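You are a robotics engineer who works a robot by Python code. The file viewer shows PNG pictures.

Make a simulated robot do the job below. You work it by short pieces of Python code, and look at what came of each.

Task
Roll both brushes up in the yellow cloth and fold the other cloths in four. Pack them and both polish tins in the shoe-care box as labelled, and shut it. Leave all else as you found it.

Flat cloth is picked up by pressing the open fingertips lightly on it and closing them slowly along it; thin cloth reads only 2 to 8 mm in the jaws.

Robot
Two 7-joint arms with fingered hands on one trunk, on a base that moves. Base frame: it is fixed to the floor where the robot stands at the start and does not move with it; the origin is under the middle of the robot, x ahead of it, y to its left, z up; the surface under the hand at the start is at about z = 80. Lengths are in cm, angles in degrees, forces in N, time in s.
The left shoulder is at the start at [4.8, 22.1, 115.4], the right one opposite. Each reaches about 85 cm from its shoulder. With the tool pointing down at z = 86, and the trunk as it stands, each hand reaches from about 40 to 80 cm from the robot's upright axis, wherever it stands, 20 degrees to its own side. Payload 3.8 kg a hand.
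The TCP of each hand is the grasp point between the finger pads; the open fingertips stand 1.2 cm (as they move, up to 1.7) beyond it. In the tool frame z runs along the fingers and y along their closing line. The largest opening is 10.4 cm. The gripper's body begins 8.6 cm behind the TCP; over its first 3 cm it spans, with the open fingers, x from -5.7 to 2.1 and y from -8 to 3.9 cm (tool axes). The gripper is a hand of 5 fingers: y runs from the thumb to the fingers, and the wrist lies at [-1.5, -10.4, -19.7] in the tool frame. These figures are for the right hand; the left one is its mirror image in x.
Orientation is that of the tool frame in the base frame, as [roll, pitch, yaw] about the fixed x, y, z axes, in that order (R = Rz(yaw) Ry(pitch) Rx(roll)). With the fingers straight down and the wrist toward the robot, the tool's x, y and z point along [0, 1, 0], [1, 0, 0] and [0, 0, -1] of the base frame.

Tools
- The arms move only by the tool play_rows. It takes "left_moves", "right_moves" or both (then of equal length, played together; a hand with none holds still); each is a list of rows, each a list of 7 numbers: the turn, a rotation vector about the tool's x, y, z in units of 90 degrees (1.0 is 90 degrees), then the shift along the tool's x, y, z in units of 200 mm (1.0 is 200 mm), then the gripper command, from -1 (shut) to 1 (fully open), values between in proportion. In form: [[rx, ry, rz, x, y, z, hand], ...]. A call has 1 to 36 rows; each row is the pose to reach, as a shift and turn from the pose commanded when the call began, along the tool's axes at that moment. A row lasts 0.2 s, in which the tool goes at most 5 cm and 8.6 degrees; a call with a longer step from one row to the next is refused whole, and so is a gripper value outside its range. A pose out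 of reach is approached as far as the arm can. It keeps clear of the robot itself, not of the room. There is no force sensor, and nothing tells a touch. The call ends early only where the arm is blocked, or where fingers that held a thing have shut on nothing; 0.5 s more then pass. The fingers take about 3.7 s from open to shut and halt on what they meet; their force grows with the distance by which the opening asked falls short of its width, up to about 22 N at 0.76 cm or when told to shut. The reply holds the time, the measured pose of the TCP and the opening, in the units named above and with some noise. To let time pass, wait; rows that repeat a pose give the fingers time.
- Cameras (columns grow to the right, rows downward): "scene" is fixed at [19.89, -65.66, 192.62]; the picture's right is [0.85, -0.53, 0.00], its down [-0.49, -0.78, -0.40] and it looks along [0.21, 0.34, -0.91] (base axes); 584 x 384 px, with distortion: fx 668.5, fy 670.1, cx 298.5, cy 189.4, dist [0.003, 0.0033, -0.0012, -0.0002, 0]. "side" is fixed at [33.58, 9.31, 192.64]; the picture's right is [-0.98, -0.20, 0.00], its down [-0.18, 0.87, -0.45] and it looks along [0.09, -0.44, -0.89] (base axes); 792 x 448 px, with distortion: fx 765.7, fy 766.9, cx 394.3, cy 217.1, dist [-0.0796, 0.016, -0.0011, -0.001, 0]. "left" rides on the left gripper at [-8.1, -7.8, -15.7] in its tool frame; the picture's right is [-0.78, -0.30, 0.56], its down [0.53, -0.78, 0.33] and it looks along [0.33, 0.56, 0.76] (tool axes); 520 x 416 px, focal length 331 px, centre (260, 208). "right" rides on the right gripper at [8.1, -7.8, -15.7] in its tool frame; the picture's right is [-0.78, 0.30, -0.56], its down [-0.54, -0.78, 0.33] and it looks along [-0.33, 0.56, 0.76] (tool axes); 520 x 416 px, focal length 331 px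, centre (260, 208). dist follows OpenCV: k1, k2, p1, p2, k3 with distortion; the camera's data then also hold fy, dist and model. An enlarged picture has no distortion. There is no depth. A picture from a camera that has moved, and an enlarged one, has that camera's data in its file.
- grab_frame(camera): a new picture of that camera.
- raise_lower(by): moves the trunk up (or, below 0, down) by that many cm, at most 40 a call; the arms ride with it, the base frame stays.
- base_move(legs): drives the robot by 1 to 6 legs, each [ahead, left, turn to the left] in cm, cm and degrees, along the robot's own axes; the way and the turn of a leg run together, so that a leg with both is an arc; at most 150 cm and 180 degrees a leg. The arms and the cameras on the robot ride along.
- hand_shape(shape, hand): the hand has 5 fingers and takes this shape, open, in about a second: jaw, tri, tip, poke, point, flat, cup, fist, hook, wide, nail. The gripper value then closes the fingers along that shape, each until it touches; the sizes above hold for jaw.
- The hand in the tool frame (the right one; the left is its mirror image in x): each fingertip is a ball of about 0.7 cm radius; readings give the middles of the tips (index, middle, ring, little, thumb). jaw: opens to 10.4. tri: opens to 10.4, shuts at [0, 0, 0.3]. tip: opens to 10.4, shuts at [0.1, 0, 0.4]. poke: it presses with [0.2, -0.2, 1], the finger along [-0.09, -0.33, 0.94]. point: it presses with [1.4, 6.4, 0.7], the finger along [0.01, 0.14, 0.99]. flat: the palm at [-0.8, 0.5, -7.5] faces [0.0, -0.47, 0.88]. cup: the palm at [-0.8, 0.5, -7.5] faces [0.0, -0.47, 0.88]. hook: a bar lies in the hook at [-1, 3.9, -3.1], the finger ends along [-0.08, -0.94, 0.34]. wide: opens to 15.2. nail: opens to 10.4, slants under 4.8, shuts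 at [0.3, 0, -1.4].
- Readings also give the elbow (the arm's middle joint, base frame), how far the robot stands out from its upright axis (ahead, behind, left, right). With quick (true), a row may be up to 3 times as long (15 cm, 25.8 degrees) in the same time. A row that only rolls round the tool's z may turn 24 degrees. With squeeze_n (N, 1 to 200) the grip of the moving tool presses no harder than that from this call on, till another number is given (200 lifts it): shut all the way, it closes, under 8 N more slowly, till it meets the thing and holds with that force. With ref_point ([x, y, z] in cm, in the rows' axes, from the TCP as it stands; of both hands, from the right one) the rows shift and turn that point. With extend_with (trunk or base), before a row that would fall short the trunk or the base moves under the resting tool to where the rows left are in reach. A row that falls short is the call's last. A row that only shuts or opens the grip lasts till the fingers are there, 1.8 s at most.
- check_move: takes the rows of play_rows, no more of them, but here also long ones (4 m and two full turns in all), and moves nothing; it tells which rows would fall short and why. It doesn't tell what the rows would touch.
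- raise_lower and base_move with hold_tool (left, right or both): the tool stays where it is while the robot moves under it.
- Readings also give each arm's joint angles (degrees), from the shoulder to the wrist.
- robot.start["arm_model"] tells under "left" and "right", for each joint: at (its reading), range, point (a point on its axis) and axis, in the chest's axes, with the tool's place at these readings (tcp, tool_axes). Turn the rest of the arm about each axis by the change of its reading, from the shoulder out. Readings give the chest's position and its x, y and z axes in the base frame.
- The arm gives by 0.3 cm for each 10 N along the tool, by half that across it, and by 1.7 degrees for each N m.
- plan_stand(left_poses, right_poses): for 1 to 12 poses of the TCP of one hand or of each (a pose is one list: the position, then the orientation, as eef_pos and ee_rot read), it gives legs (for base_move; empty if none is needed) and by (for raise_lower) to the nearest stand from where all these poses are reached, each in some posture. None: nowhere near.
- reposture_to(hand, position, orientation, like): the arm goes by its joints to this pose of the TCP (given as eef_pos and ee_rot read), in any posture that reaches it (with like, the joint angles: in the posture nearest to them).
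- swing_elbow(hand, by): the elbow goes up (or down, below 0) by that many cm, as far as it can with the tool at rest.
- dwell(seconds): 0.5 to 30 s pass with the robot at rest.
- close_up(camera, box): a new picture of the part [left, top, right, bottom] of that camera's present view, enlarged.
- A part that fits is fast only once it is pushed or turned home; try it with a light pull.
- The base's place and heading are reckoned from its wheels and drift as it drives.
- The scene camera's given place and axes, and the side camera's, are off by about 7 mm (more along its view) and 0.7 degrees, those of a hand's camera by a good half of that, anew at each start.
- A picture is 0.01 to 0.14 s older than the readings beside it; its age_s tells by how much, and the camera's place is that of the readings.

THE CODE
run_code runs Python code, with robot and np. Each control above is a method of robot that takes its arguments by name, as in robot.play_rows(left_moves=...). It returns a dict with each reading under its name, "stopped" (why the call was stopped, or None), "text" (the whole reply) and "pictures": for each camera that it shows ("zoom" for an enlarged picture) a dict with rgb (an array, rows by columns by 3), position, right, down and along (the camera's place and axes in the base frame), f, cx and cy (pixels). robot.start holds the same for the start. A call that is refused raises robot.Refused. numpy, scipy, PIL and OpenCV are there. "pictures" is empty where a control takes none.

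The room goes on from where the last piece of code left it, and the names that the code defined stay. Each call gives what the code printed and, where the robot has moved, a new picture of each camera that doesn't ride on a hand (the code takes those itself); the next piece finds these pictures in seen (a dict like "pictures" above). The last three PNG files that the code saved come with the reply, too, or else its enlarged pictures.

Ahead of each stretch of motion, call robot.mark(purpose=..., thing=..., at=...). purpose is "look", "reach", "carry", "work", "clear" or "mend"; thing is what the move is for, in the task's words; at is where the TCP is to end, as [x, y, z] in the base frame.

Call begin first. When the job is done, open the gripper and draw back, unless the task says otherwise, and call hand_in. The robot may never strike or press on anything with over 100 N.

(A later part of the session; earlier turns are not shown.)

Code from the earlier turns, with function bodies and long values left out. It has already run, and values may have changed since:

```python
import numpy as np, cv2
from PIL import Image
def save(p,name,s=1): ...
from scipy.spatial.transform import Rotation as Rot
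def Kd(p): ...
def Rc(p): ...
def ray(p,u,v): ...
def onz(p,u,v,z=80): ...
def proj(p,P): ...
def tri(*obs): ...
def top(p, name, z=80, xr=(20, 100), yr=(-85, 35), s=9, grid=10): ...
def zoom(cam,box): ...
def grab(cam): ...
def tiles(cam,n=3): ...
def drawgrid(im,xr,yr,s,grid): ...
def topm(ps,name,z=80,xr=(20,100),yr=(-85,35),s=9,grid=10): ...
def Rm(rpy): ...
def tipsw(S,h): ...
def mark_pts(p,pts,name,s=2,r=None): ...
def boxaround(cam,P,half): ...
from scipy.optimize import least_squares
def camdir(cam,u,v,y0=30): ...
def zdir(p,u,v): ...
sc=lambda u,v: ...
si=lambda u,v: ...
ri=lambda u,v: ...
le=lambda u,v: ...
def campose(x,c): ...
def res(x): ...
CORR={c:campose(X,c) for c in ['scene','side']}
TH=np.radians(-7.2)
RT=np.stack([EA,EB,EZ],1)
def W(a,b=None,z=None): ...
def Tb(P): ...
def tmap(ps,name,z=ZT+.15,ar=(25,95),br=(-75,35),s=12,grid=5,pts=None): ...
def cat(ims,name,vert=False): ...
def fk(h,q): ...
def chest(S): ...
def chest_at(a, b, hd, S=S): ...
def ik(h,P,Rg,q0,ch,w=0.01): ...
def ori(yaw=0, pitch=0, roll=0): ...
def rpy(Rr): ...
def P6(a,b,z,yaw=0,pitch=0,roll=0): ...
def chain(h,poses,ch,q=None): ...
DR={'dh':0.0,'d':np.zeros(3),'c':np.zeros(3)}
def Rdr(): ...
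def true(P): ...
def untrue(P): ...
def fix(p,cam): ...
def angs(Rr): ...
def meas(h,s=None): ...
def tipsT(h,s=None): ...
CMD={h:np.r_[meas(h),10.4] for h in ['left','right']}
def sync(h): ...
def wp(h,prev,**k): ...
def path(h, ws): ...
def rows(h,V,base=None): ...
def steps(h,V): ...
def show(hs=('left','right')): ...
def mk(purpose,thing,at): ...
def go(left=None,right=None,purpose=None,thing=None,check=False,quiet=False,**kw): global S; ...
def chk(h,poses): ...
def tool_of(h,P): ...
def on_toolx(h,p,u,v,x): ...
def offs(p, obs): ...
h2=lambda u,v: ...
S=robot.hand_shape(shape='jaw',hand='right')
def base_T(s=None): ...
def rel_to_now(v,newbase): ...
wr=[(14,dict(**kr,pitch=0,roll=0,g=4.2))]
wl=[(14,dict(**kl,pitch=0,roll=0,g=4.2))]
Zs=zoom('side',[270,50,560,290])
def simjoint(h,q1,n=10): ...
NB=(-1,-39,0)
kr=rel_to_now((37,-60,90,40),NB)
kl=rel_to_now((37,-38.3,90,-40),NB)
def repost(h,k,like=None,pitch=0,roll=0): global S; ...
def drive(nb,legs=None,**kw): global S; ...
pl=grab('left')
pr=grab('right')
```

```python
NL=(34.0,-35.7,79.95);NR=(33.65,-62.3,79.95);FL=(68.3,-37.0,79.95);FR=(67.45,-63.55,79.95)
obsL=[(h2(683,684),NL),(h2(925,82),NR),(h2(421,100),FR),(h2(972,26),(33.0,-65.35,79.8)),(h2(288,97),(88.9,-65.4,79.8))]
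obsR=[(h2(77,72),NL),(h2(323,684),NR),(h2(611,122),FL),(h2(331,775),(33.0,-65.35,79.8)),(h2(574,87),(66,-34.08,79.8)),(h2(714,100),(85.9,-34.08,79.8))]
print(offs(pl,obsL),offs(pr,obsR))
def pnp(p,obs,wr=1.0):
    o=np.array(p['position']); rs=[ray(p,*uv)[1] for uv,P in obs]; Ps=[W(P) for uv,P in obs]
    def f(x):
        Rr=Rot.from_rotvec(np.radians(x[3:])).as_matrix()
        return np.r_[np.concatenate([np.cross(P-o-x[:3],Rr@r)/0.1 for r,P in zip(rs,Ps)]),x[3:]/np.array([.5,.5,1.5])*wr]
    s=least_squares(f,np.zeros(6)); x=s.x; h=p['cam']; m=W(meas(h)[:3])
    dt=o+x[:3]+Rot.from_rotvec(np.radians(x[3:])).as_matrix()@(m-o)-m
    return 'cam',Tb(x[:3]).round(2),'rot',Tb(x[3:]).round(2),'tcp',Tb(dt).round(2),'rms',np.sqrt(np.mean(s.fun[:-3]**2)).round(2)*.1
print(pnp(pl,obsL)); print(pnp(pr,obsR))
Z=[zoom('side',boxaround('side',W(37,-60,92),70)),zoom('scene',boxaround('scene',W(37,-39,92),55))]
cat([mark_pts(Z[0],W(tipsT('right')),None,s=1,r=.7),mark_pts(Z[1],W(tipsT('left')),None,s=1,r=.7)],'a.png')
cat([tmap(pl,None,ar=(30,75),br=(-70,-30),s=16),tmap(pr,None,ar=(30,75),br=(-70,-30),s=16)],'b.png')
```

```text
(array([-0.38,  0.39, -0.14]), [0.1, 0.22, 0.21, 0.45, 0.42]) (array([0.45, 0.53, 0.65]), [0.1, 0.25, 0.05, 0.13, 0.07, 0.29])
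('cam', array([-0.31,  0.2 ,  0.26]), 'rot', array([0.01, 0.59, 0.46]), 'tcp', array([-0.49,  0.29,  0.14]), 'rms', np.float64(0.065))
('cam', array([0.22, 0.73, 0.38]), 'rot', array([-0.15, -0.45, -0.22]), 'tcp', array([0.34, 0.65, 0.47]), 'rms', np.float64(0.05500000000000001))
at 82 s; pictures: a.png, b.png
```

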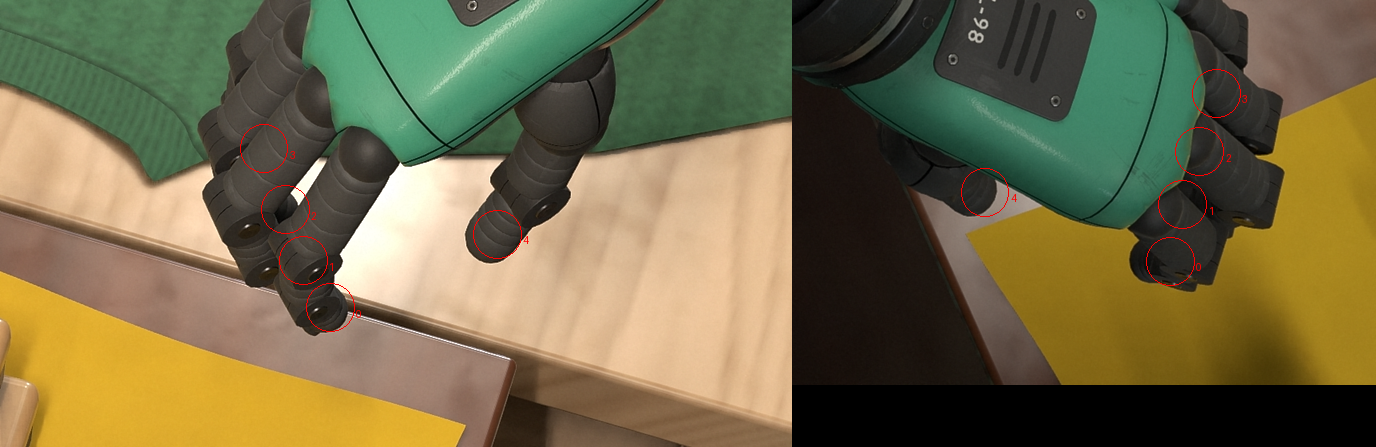

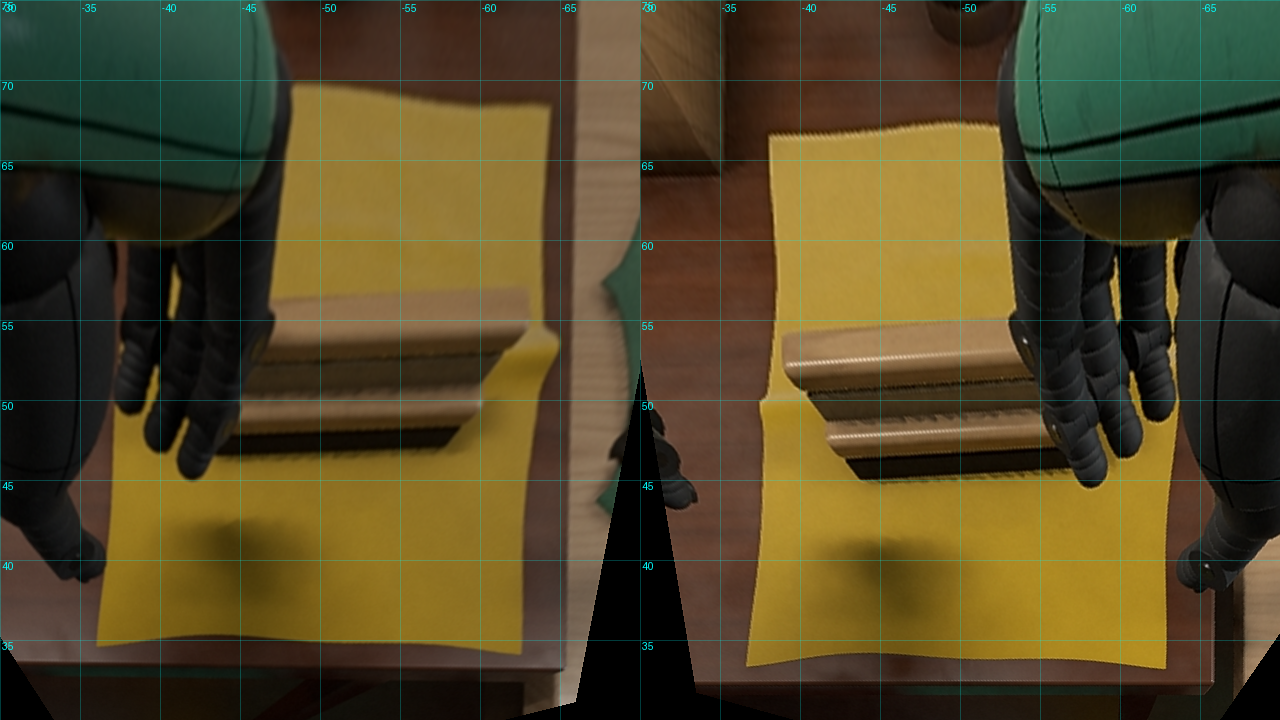

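```python
HO={'left':np.array([-0.5,0.3,0.15]),'right':np.array([0.3,0.6,0.42])}
CROT={'left':Rc(pl)@W([0.0,0.45,0.3]),'right':Rc(pr)@W([-0.1,-0.45,-0.2])}  # camera-frame rotation corrections, degrees
def meas(h,s=None):
    s=s or S
    return np.r_[Tb(true(s[h+'_eef_pos']))+HO[h],angs(Rdr()@Rm(s[h+'_ee_rot']))]
def tipsT(h,s=None):
    s=s or S
    return Tb(np.array([true(p) for p in tipsw(s,h)]))+HO[h]
def fix(p,cam):
    p=dict(p); p['cam']=cam
    if cam in CORR:
        o,Rr=CORR[cam]; p['position']=o; p['right'],p['down'],p['along']=Rr
    else:
        o=true(p['position'])+W(HO[cam]); Rr=Rc(p)@Rdr().T
        Q=Rot.from_rotvec(np.radians(Rr.T@CROT[cam])).as_matrix()
        m=W(meas(cam)[:3])
        p['position']=m+Q@(o-m); p['right'],p['down'],p['along']=Rr@Q.T
    return p
for h in CMD: sync(h)
mk('reach','yellow cloth',[34.9,-59.1,80.9])
for h in ['left','right']:
    S=robot.hand_shape(shape='tip',hand=h); CMD[h][6]=10.4
wl=[(11,dict(a=35.4,b=-38.9,z=84,yaw=-81,pitch=0,roll=0,g=4.2)),(4,dict(z=80.85,yaw=-82,g=3.4))]
wr=[(11,dict(a=34.95,b=-59.1,z=84,yaw=82,pitch=0,roll=0,g=4.2)),(4,dict(z=80.85,yaw=83,g=3.4))]
r=go(left=wl,right=wr,check=True)
ch=chest(S)
chain('left',[(35.4,-38.9,81,-82),(43,-40.5,90,-82,0,0),(52,-40.5,86,-82,0,25),(52,-40.5,86,-82,0,-25),(67,-40,81,-82),(67,-40,81,-70)],ch)
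chain('right',[(35,-59,81,83),(43,-57.5,90,82,0,0),(52,-57.5,86,82,0,-25),(66,-60,81,82)],ch)
print(ori(-82,0,25)[:,2]@RT, ori(82,0,-25)[:,2]@RT)
```

```text
15 {'left': (np.float64(0.96), np.float64(4.82)), 'right': (np.float64(0.96), np.float64(5.14))} every row is in reach
left fingertips at the last pose, as now bent (base frame): [[30.8, -49.3, 80.5], [31.6, -43.1, 85.4], [33.2, -42.7, 86.2], [34.3, -42.6, 86.9], [30.5, -37.5, 80.5]]
right fingertips at the last pose, as now bent (base frame): [[28.3, -58.2, 80.1], [27.7, -64.3, 84.7], [29.1, -65.2, 85.4], [30.2, -65.4, 86.2], [25.4, -69.4, 80.2]]
l (35.4, -38.9, 81, -82) [ 75.  48. -92. 120.  73. -45. -10.] 0.05 [ 24.   2. 107.]
l (43, -40.5, 90, -82, 0, 0) [ 84.  41. -83. 108.  90. -55. -18.] 0.02 [ 28.  -1. 110.]
l (52, -40.5, 86, -82, 0, 25) [ 80.  38. -87. 103.  61. -44. -18.] 0.02 [ 28.  -2. 108.]
l (52, -40.5, 86, -82, 0, -25) [ 75.  15. -66.  52. 104. -81. -44.] 0.07 [ 31. -13. 105.]
l (67, -40, 81, -82) [ 82.  -4. -68.  12. 100. -63. -78.] 2.57 [ 32. -23. 109.]
l (67, -40, 81, -70) [ 82.  -5. -69.  11.  99. -58. -67.] 1.08 [ 32. -23. 109.]
r (35, -59, 81, 83) [ 39.  74. -53. 121.  96. -54. -52.] 0.05 [ 10. -89. 108.]
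r (43, -57.5, 90, 82, 0, 0) [ 56.  62. -50. 110.  99. -70. -45.] 0.02 [ 16. -87. 106.]
r (52, -57.5, 86, 82, 0, -25) [ 52.  58. -53. 106.  80. -50. -55.] 0.01 [ 16. -86. 104.]
r (66, -60, 81, 82) [ 80.  12. -49.  13.  88. -76. -92.] 1.94 [ 32. -66. 108.]
[ 0.41850537  0.05881709 -0.90630779] [ 0.41850537 -0.05881709 -0.90630779]
at 84 s; pictures: scene, side
```

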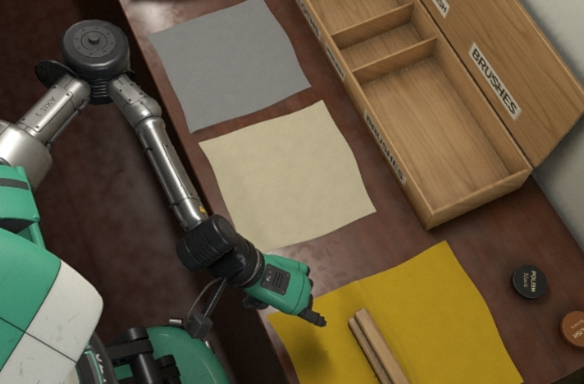

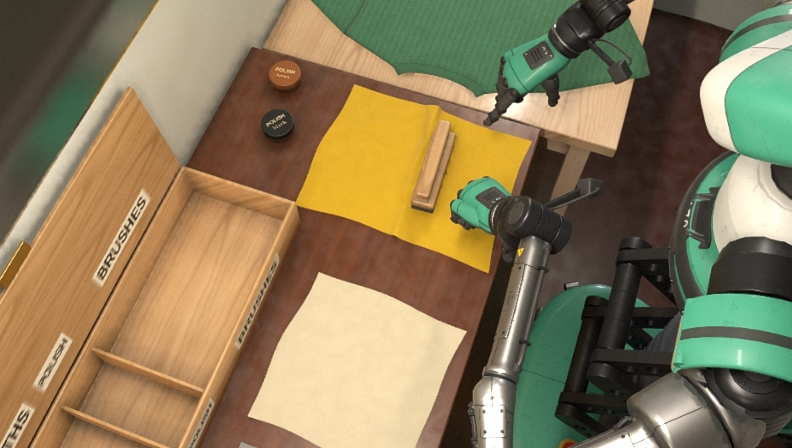

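```python
wl=[(11,dict(a=35.35,b=-38.9,z=84,yaw=-81,pitch=0,roll=10,g=4.2)),(4,dict(z=80.85,yaw=-82,g=3.4))]
wr=[(11,dict(a=34.9,b=-59.1,z=84,yaw=82,pitch=0,roll=-10,g=4.2)),(4,dict(z=80.85,yaw=83,g=3.4))]
go(left=wl,right=wr,purpose='reach',thing='yellow cloth',squeeze_n=15)
def hc(name='b.png',box=None,tips=True):
    ims=[]
    for h in ['left','right']:
        p=grab(h) if box is None else zoom(h,box if h=='right' else [520-box[2],box[1],520-box[0],box[3]])
        ims.append(mark_pts(p,W(tipsT(h)[[0,4]]) if tips else np.zeros((0,3)),None,s=1,r=.7) if tips else Image.fromarray(p['rgb']))
    ims=[i.resize((int(i.width*1.4),int(i.height*1.4)),Image.LANCZOS) for i in ims]
    cat(ims,name)
for h in CMD: print(tipsT(h)[[0,4]].round(2))
hc('b.png',[150,170,370,346])
hc('a.png')
```

```text
left meas [ 35.31 -39.24  81.46 -81.99   0.49  10.3 ] w 3.24 cmd [ 35.35 -38.9   80.85 -82.     0.    10.     3.4 ] q [ 80  48 -99 125  55 -41   2]
right meas [ 34.85 -59.18  81.32  82.66  -0.2  -10.2 ] w 3.42 cmd [ 34.9  -59.1   80.85  83.     0.   -10.     3.4 ] q [ 37  82 -56 128  90 -41 -53]
[[ 35.69 -41.08  81.16]
 [ 35.04 -37.48  81.33]]
[[ 35.26 -56.94  80.96]
 [ 34.58 -61.65  81.02]]
at 88 s; pictures: scene, side, b.png, a.png
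```

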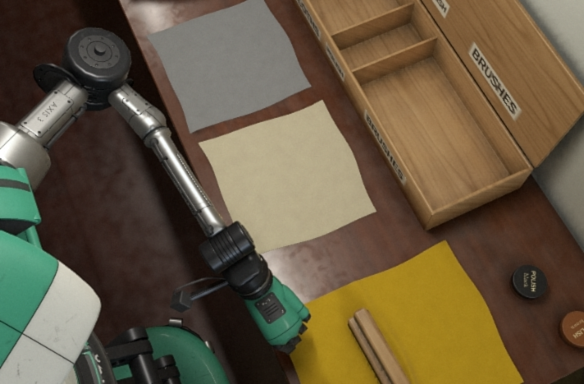

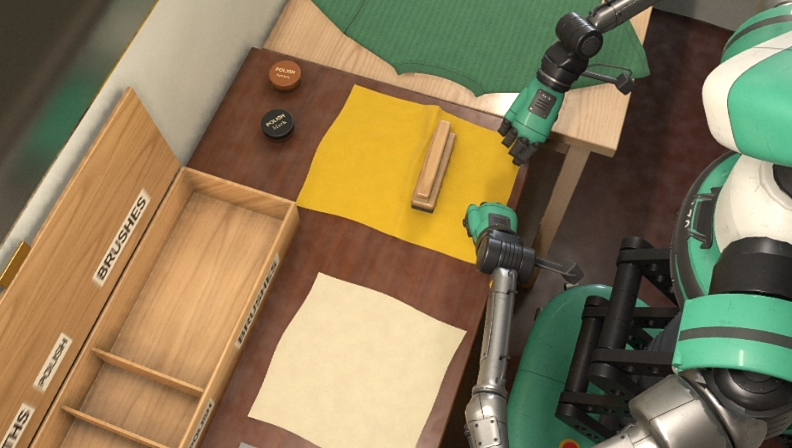

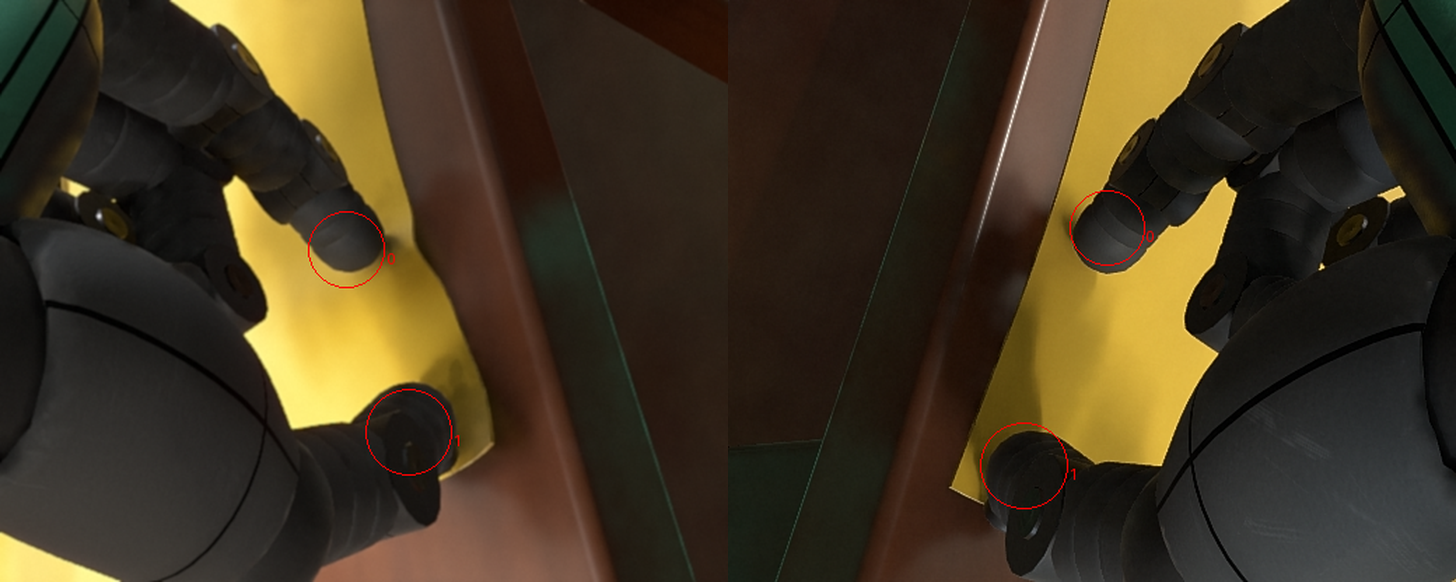

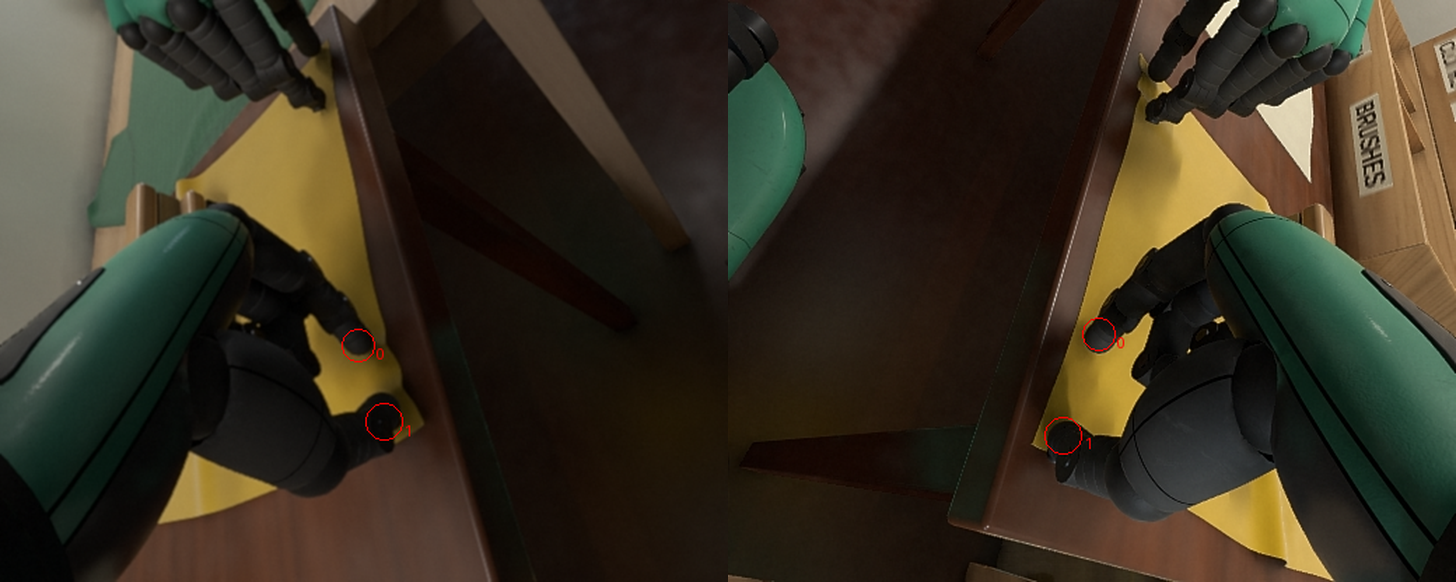

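```python
wl=[(2,dict(z=81.25,b=-39.2,g=2.7)),(7,dict(b=-40.3,a=35.5,z=81.2,g=0.3)),(2,dict(g=0))]
wr=[(2,dict(z=81.12,b=-58.85,g=2.9)),(7,dict(b=-57.7,a=35.1,z=81.05,g=0.3)),(2,dict(g=0))]
go(left=wl,right=wr,purpose='work',thing='yellow cloth',squeeze_n=15)
for h in CMD: print(tipsT(h)[[0,4]].round(2))
hc('b.png',[150,170,370,346],tips=False)
hc('a.png',tips=False)
```

```text
left meas [ 35.42 -40.38  81.37 -81.88  -0.1   10.1 ] w 0.75 cmd [ 35.5 -40.3  81.2 -82.    0.   10.    0. ] q [ 80  45 -99 124  55 -43   4]
right meas [ 35.1  -57.82  81.25  82.8   -0.   -10.1 ] w 0.69 cmd [ 35.1  -57.7   81.05  83.     0.   -10.     0.  ] q [ 38  79 -56 128  87 -42 -49]
[[ 35.28 -40.82  81.13]
 [ 35.45 -39.83  81.27]]
[[ 35.   -57.13  80.87]
 [ 34.92 -58.59  81.07]]
at 91 s; pictures: scene, side, b.png, a.png
```

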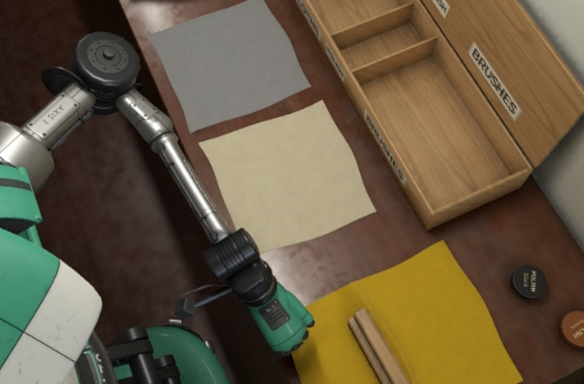

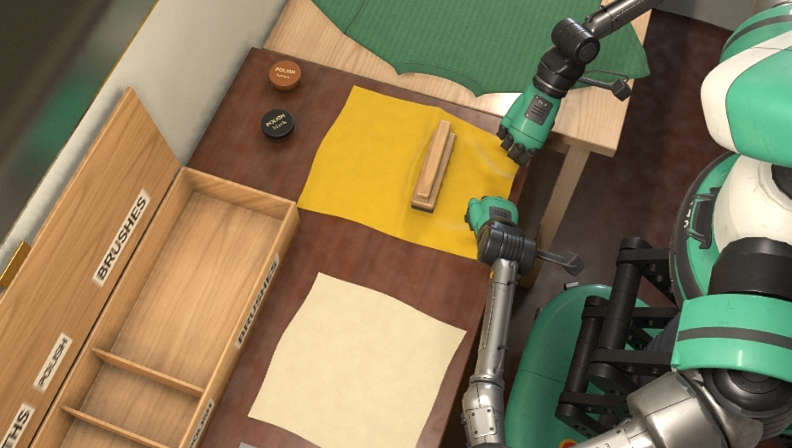

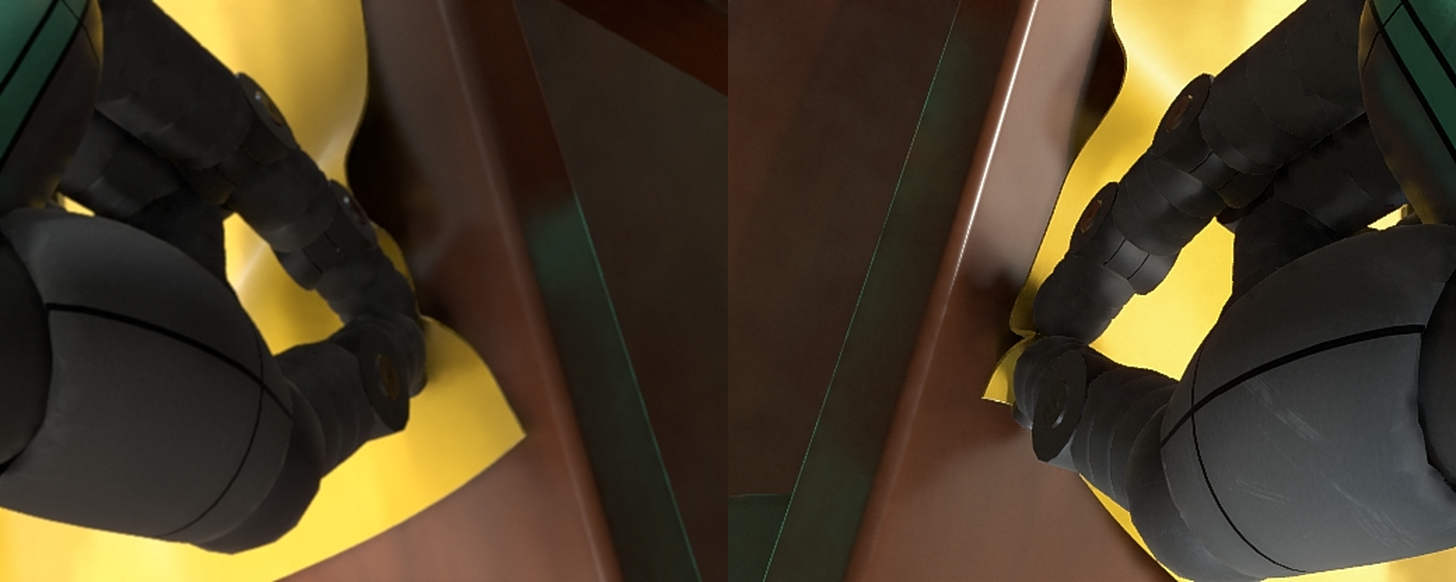

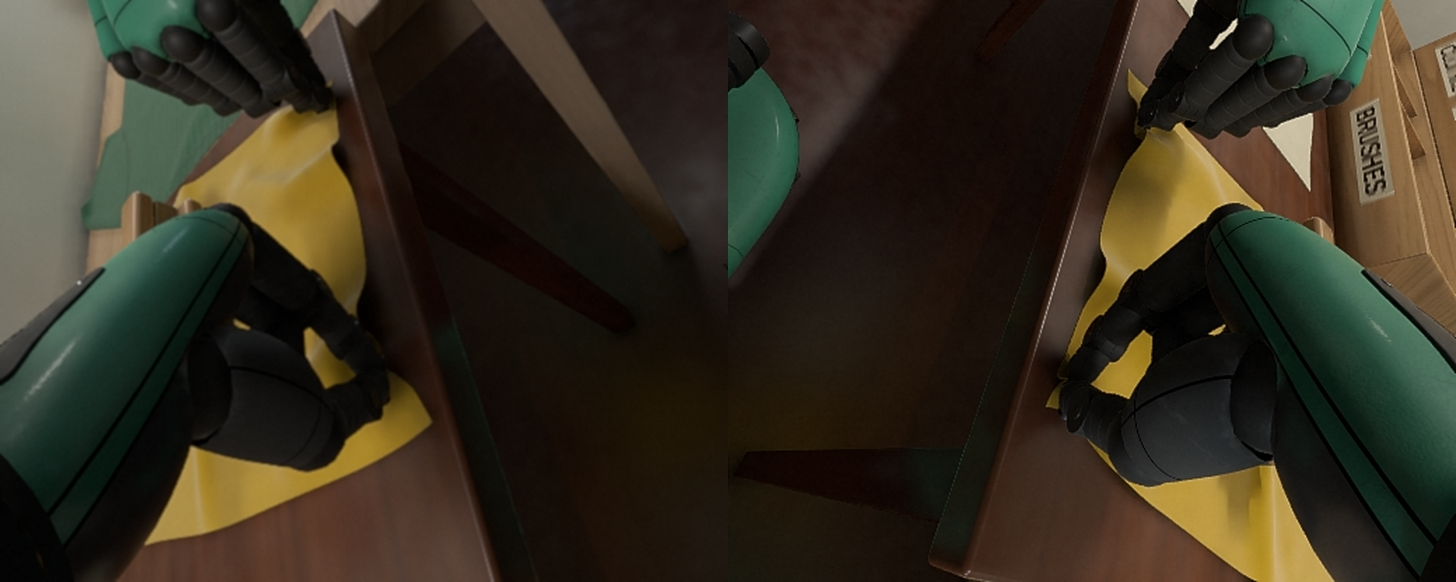

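```python
wl=[(4,dict(a=36.7,z=84,b=-40.0,roll=8)),(4,dict(a=40,z=87.8,b=-39.6,roll=3))]
wr=[(4,dict(a=36.4,z=84,b=-58.0,roll=-8)),(4,dict(a=39.9,z=88.2,b=-58.3,roll=-3))]
go(left=wl,right=wr,purpose='work',thing='yellow cloth')
hc('a.png',tips=False)
save(zoom('side',[370,90,590,280]),'b.png'); save(zoom('scene',[250,240,470,384]),'c.png',1.5)
```

```text
STOPPED stopped in row 6 (left hand): the held thing left the tool; the commanded pose is now the measured one
clock: 92.5
left_eef_pos: [32.73, -44.74, 84.99]
left_ee_rot: [-180.0, -6.7, 0.9]
left_gripper_width: 0.0
left_shape: tip
left_fingertips: [[-0.05, 0.52, 0.36], [0.8, -0.31, -4.8], [2.36, -0.63, -5.74], [3.65, -0.81, -6.26], [0.11, -0.49, 0.28]]
left_joint angles: [84.8, 45.8, -95.5, 121.2, 70.4, -44.9, -4.4]
left_elbow: [25.99, -2.3, 110.0]
right_eef_pos: [29.37, -62.94, 84.79]
right_ee_rot: [179.9, 6.7, 165.6]
right_gripper_width: 0.0
right_shape: tip
right_fingertips: [[0.28, -0.29, 0.18], [-0.86, -0.39, -5.08], [-2.47, -0.65, -5.89], [-3.57, -0.78, -6.51], [-0.65, -0.08, 0.09]]
right_joint
left meas [ 37.58 -39.99  85.14 -81.9   -0.     6.7 ] w 0.0 cmd [ 37.58 -39.99  85.14 -81.9   -0.     6.7    0.  ] q [ 85  46 -96 121  70 -45  -4]
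right meas [ 37.33 -58.16  85.21  82.81   0.1   -6.7 ] w 0.0 cmd [ 37.33 -58.16  85.21  82.81   0.1   -6.7    0.  ] q [ 43  77 -52 125  95 -52 -50]
at 93 s; pictures: scene, side, a.png, b.png, c.png
```

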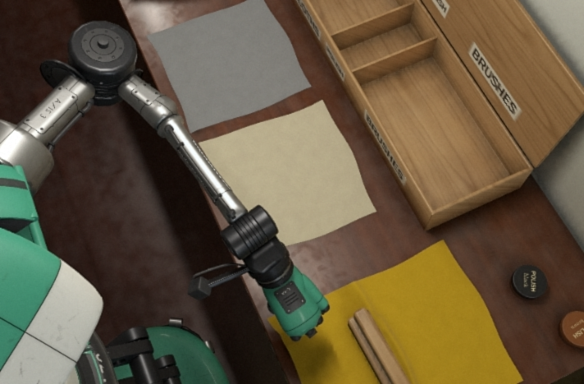

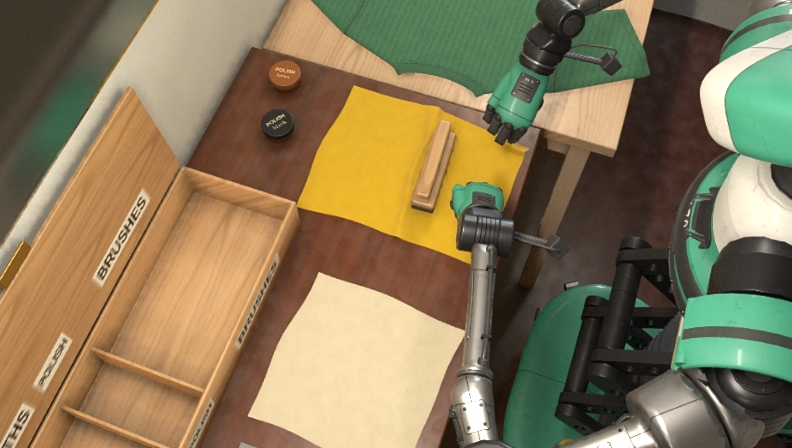

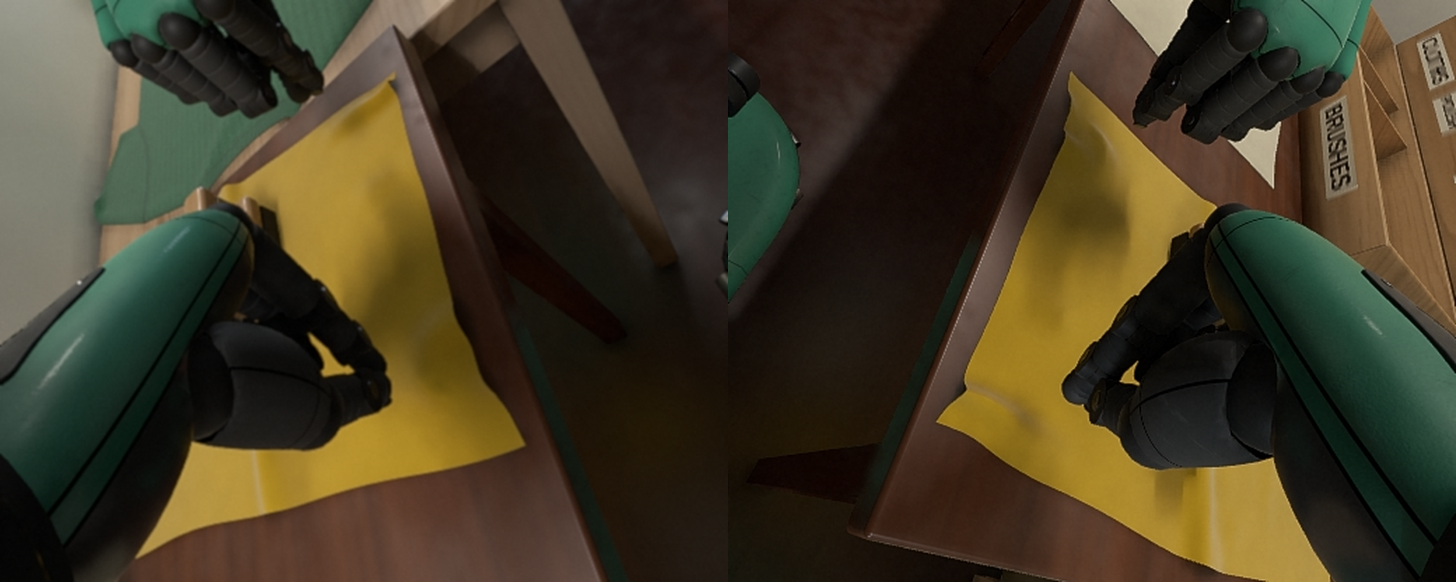

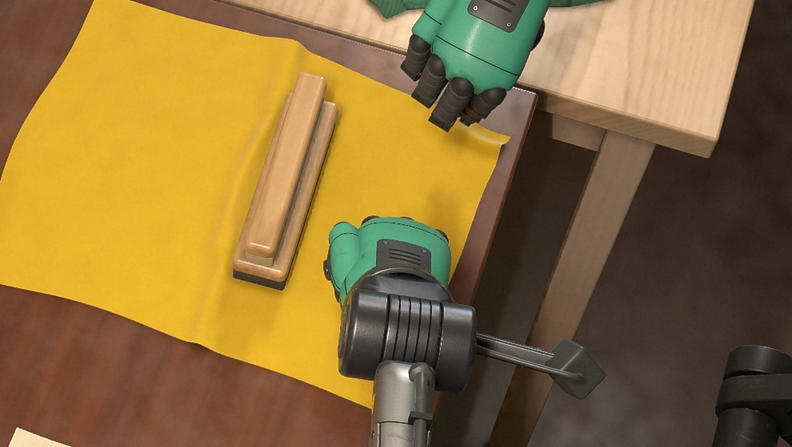

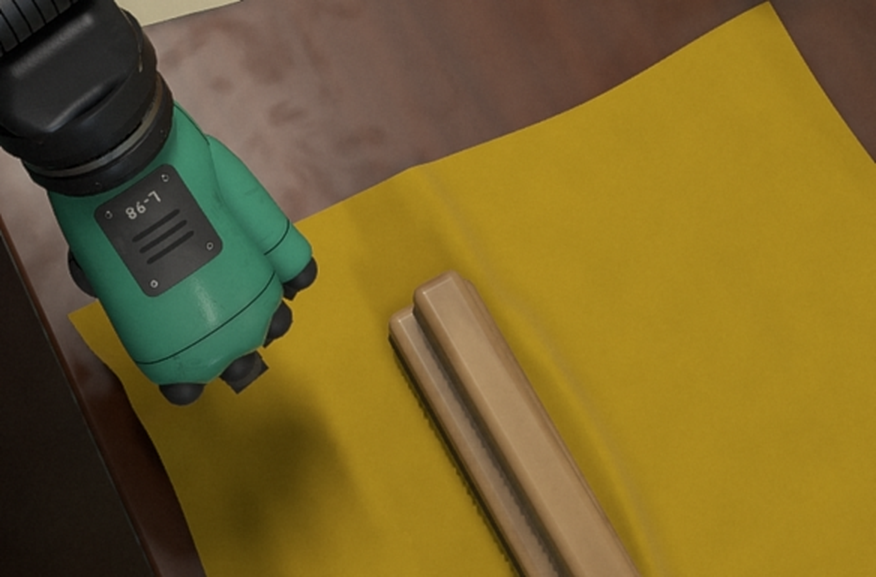

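```python
pl=grab('left'); pr=grab('right')
cat([tmap(pl,None,ar=(30,50),br=(-68,-32),s=20),tmap(pr,None,ar=(30,50),br=(-68,-32),s=20)],'a.png')
cat([tmap(zoom('side',[370,90,590,280]),None,ar=(30,50),br=(-68,-32),s=20),tmap(zoom('scene',[250,240,470,384]),None,ar=(30,50),br=(-68,-32),s=20)],'b.png')
cat([Image.fromarray(zoom('left',[300,40,520,216])['rgb']),Image.fromarray(zoom('right',[130,230,280,350])['rgb']),Image.fromarray(zoom('right',[220,20,380,148])['rgb'])],'c.png')
```

```text
at 93 s; pictures: a.png, b.png, c.png
```

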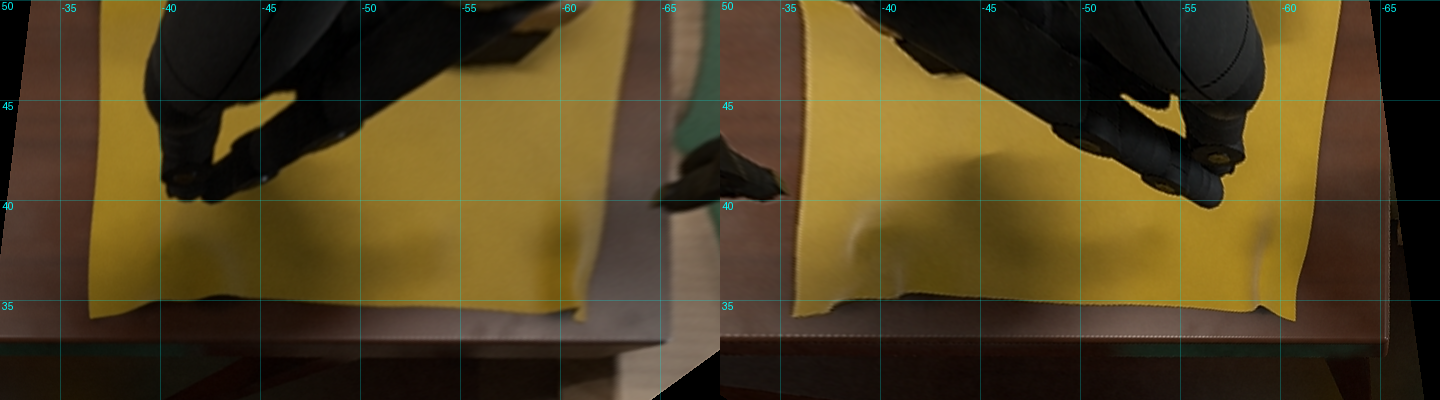

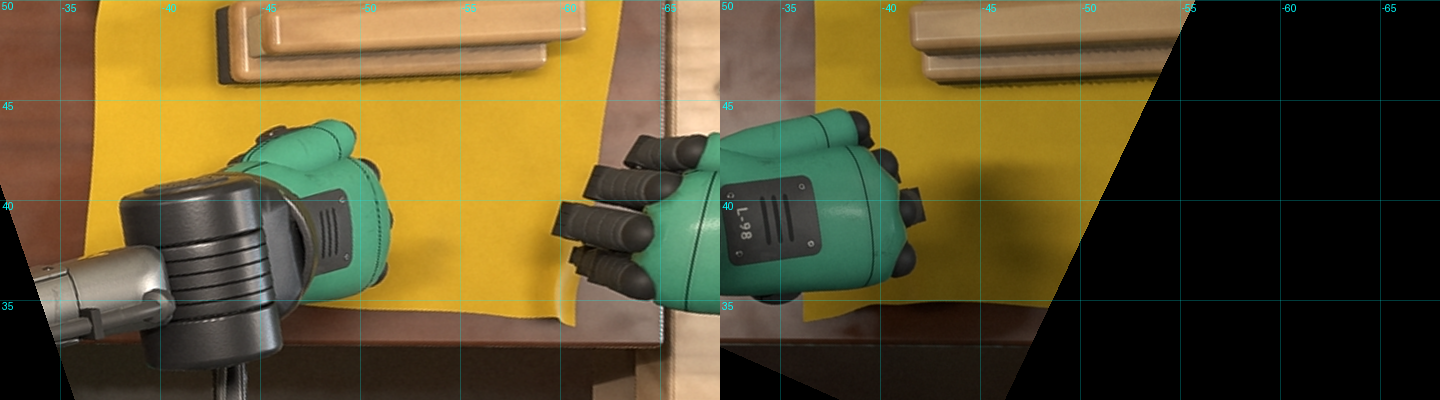

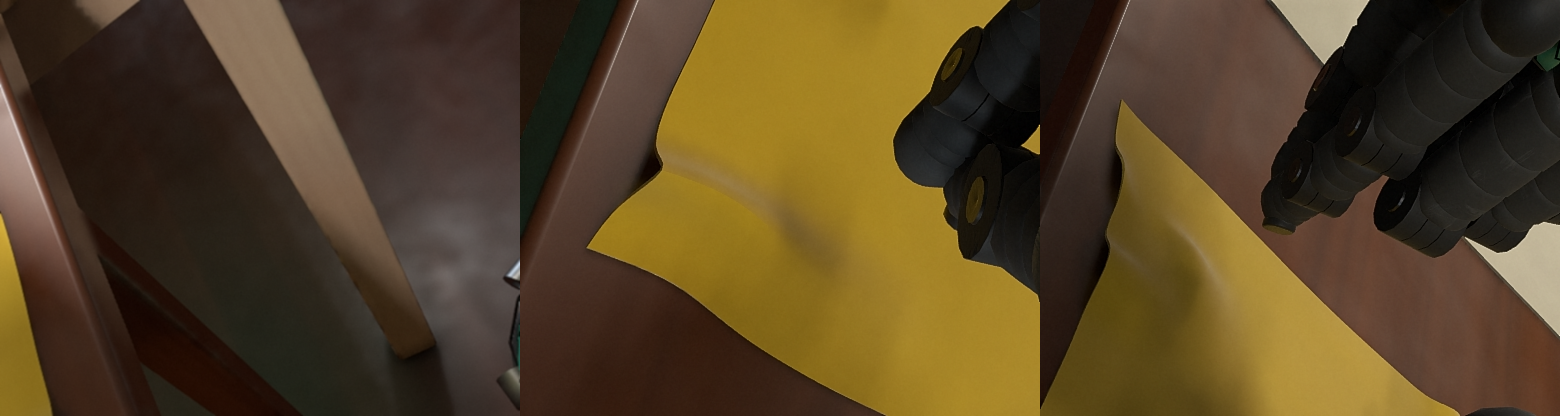

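```python
mk('mend','yellow cloth',[35.5,-57.05,80.9])
for h in ['left','right']:
    S=robot.hand_shape(shape='jaw',hand=h); CMD[h][6]=10.4
wl=[(10,dict(a=36.1,b=-40.2,z=83,yaw=-80,pitch=1,roll=0,g=4.7)),(4,dict(z=81.0,g=4.7))]
wr=[(10,dict(a=35.5,b=-57.05,z=83,yaw=80,pitch=1,roll=0,g=4.7)),(4,dict(z=80.9,g=4.7))]
go(left=wl,right=wr,squeeze_n=200)
for h in CMD: print(tipsT(h).round(2), S[h+'_fingertips'])
hc('b.png',[150,170,370,346],tips=False)
hc('a.png',tips=False)
```

```text
left meas [ 36.05 -40.26  81.51 -80.     0.8   -0.  ] w 4.77 cmd [ 36.1 -40.2  81.  -80.    1.    0.    4.7] q [ 80  45 -96 117  73 -42  -6]
right meas [ 35.46 -57.03  81.31  80.     0.7   -0.3 ] w 4.71 cmd [ 35.5  -57.05  80.9   80.     1.     0.     4.7 ] q [ 40  73 -54 122  93 -51 -47]
[[ 35.94 -43.33  81.17]
 [ 37.62 -43.18  81.18]
 [ 39.29 -42.84  81.48]
 [ 40.72 -42.86  82.69]
 [ 35.6  -37.24  81.12]] [[-0.64, 3.0, 0.38], [1.04, 3.14, 0.37], [2.74, 3.1, 0.07], [4.15, 3.39, -1.13], [0.08, -3.06, 0.35]]
[[ 35.38 -54.    80.98]
 [ 37.11 -54.3   80.94]
 [ 38.7  -54.32  81.38]
 [ 40.31 -54.59  82.5 ]
 [ 34.89 -60.14  80.93]] [[0.61, 2.96, 0.36], [-1.15, 2.97, 0.41], [-2.72, 3.23, -0.02], [-4.36, 3.26, -1.13], [0.02, -3.17, 0.34]]
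at 98 s; pictures: scene, side, b.png, a.png
```

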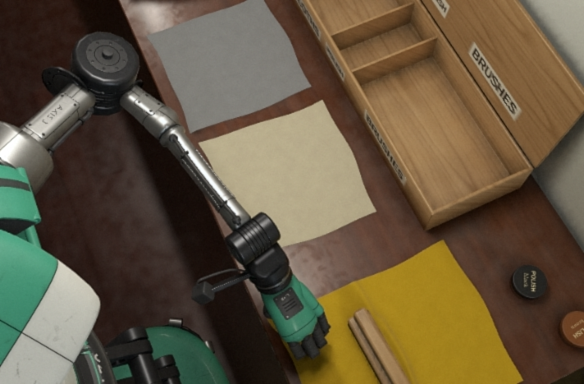

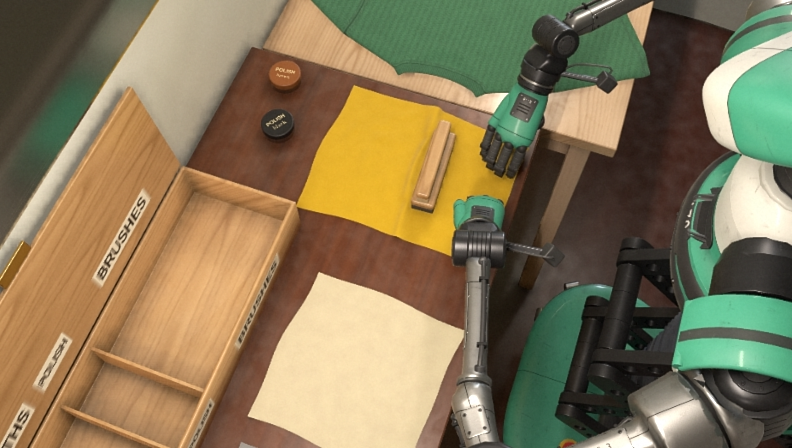

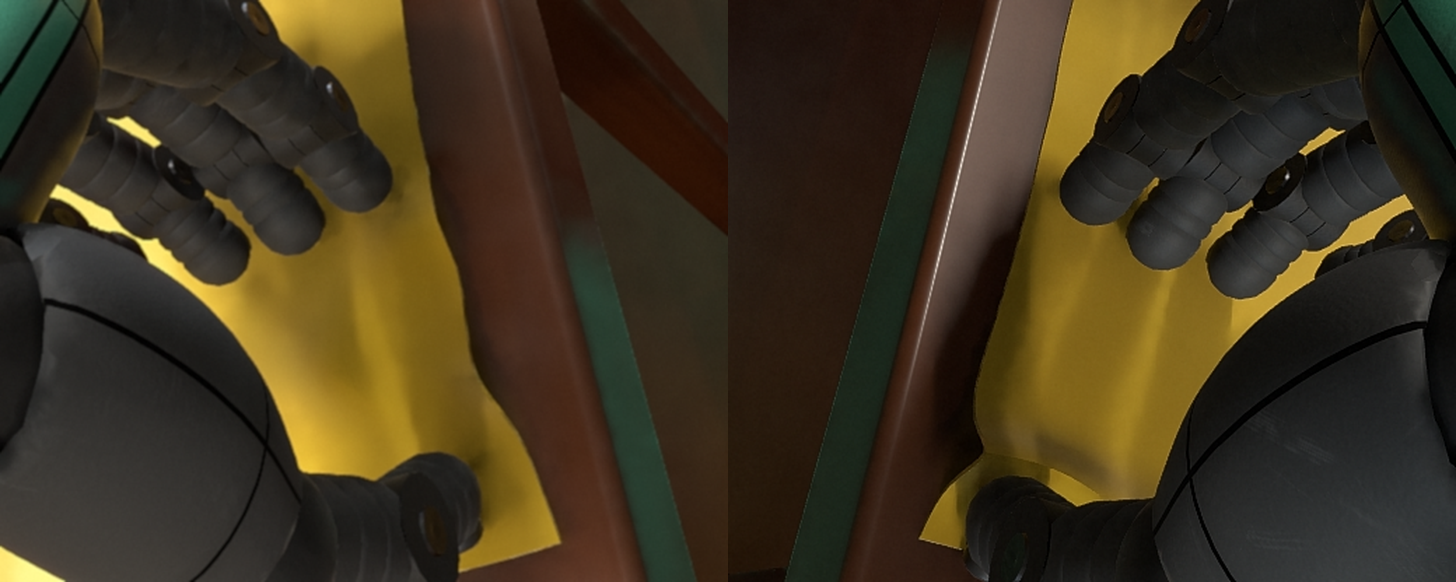

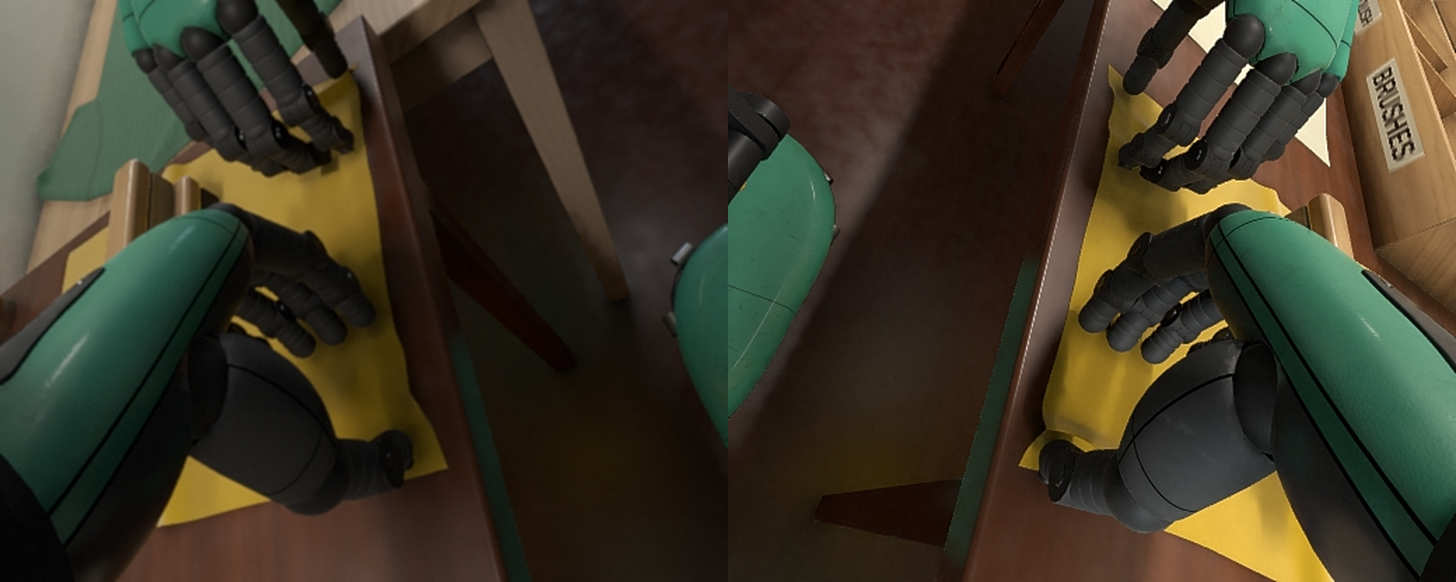

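```python
wl=[(7,dict(a=36.3,b=-41.35,g=2.2))]
wr=[(7,dict(a=35.7,b=-55.9,g=2.2))]
go(left=wl,right=wr,purpose='work',thing='yellow cloth')
for h in CMD: print(tipsT(h)[[0,1,4]].round(2))
hc('b.png',[150,170,370,346],tips=False)
hc('a.png',tips=False)
```

```text
left meas [ 36.24 -41.58  81.53 -80.1    1.2    0.  ] w 2.01 cmd [ 36.3  -41.35  81.   -80.     1.     0.     2.2 ] q [ 80  43 -96 116  72 -42  -5]
right meas [ 35.67 -55.79  81.18  80.     1.2   -0.2 ] w 1.98 cmd [ 35.7 -55.9  80.9  80.    1.    0.    2.2] q [ 40  71 -55 122  91 -51 -45]
[[ 35.95 -43.47  81.2 ]
 [ 37.63 -43.21  81.13]
 [ 35.96 -40.01  81.19]]
[[ 35.31 -54.29  80.87]
 [ 37.05 -54.46  80.86]
 [ 35.44 -56.74  81.04]]
at 100 s; pictures: scene, side, b.png, a.png
```

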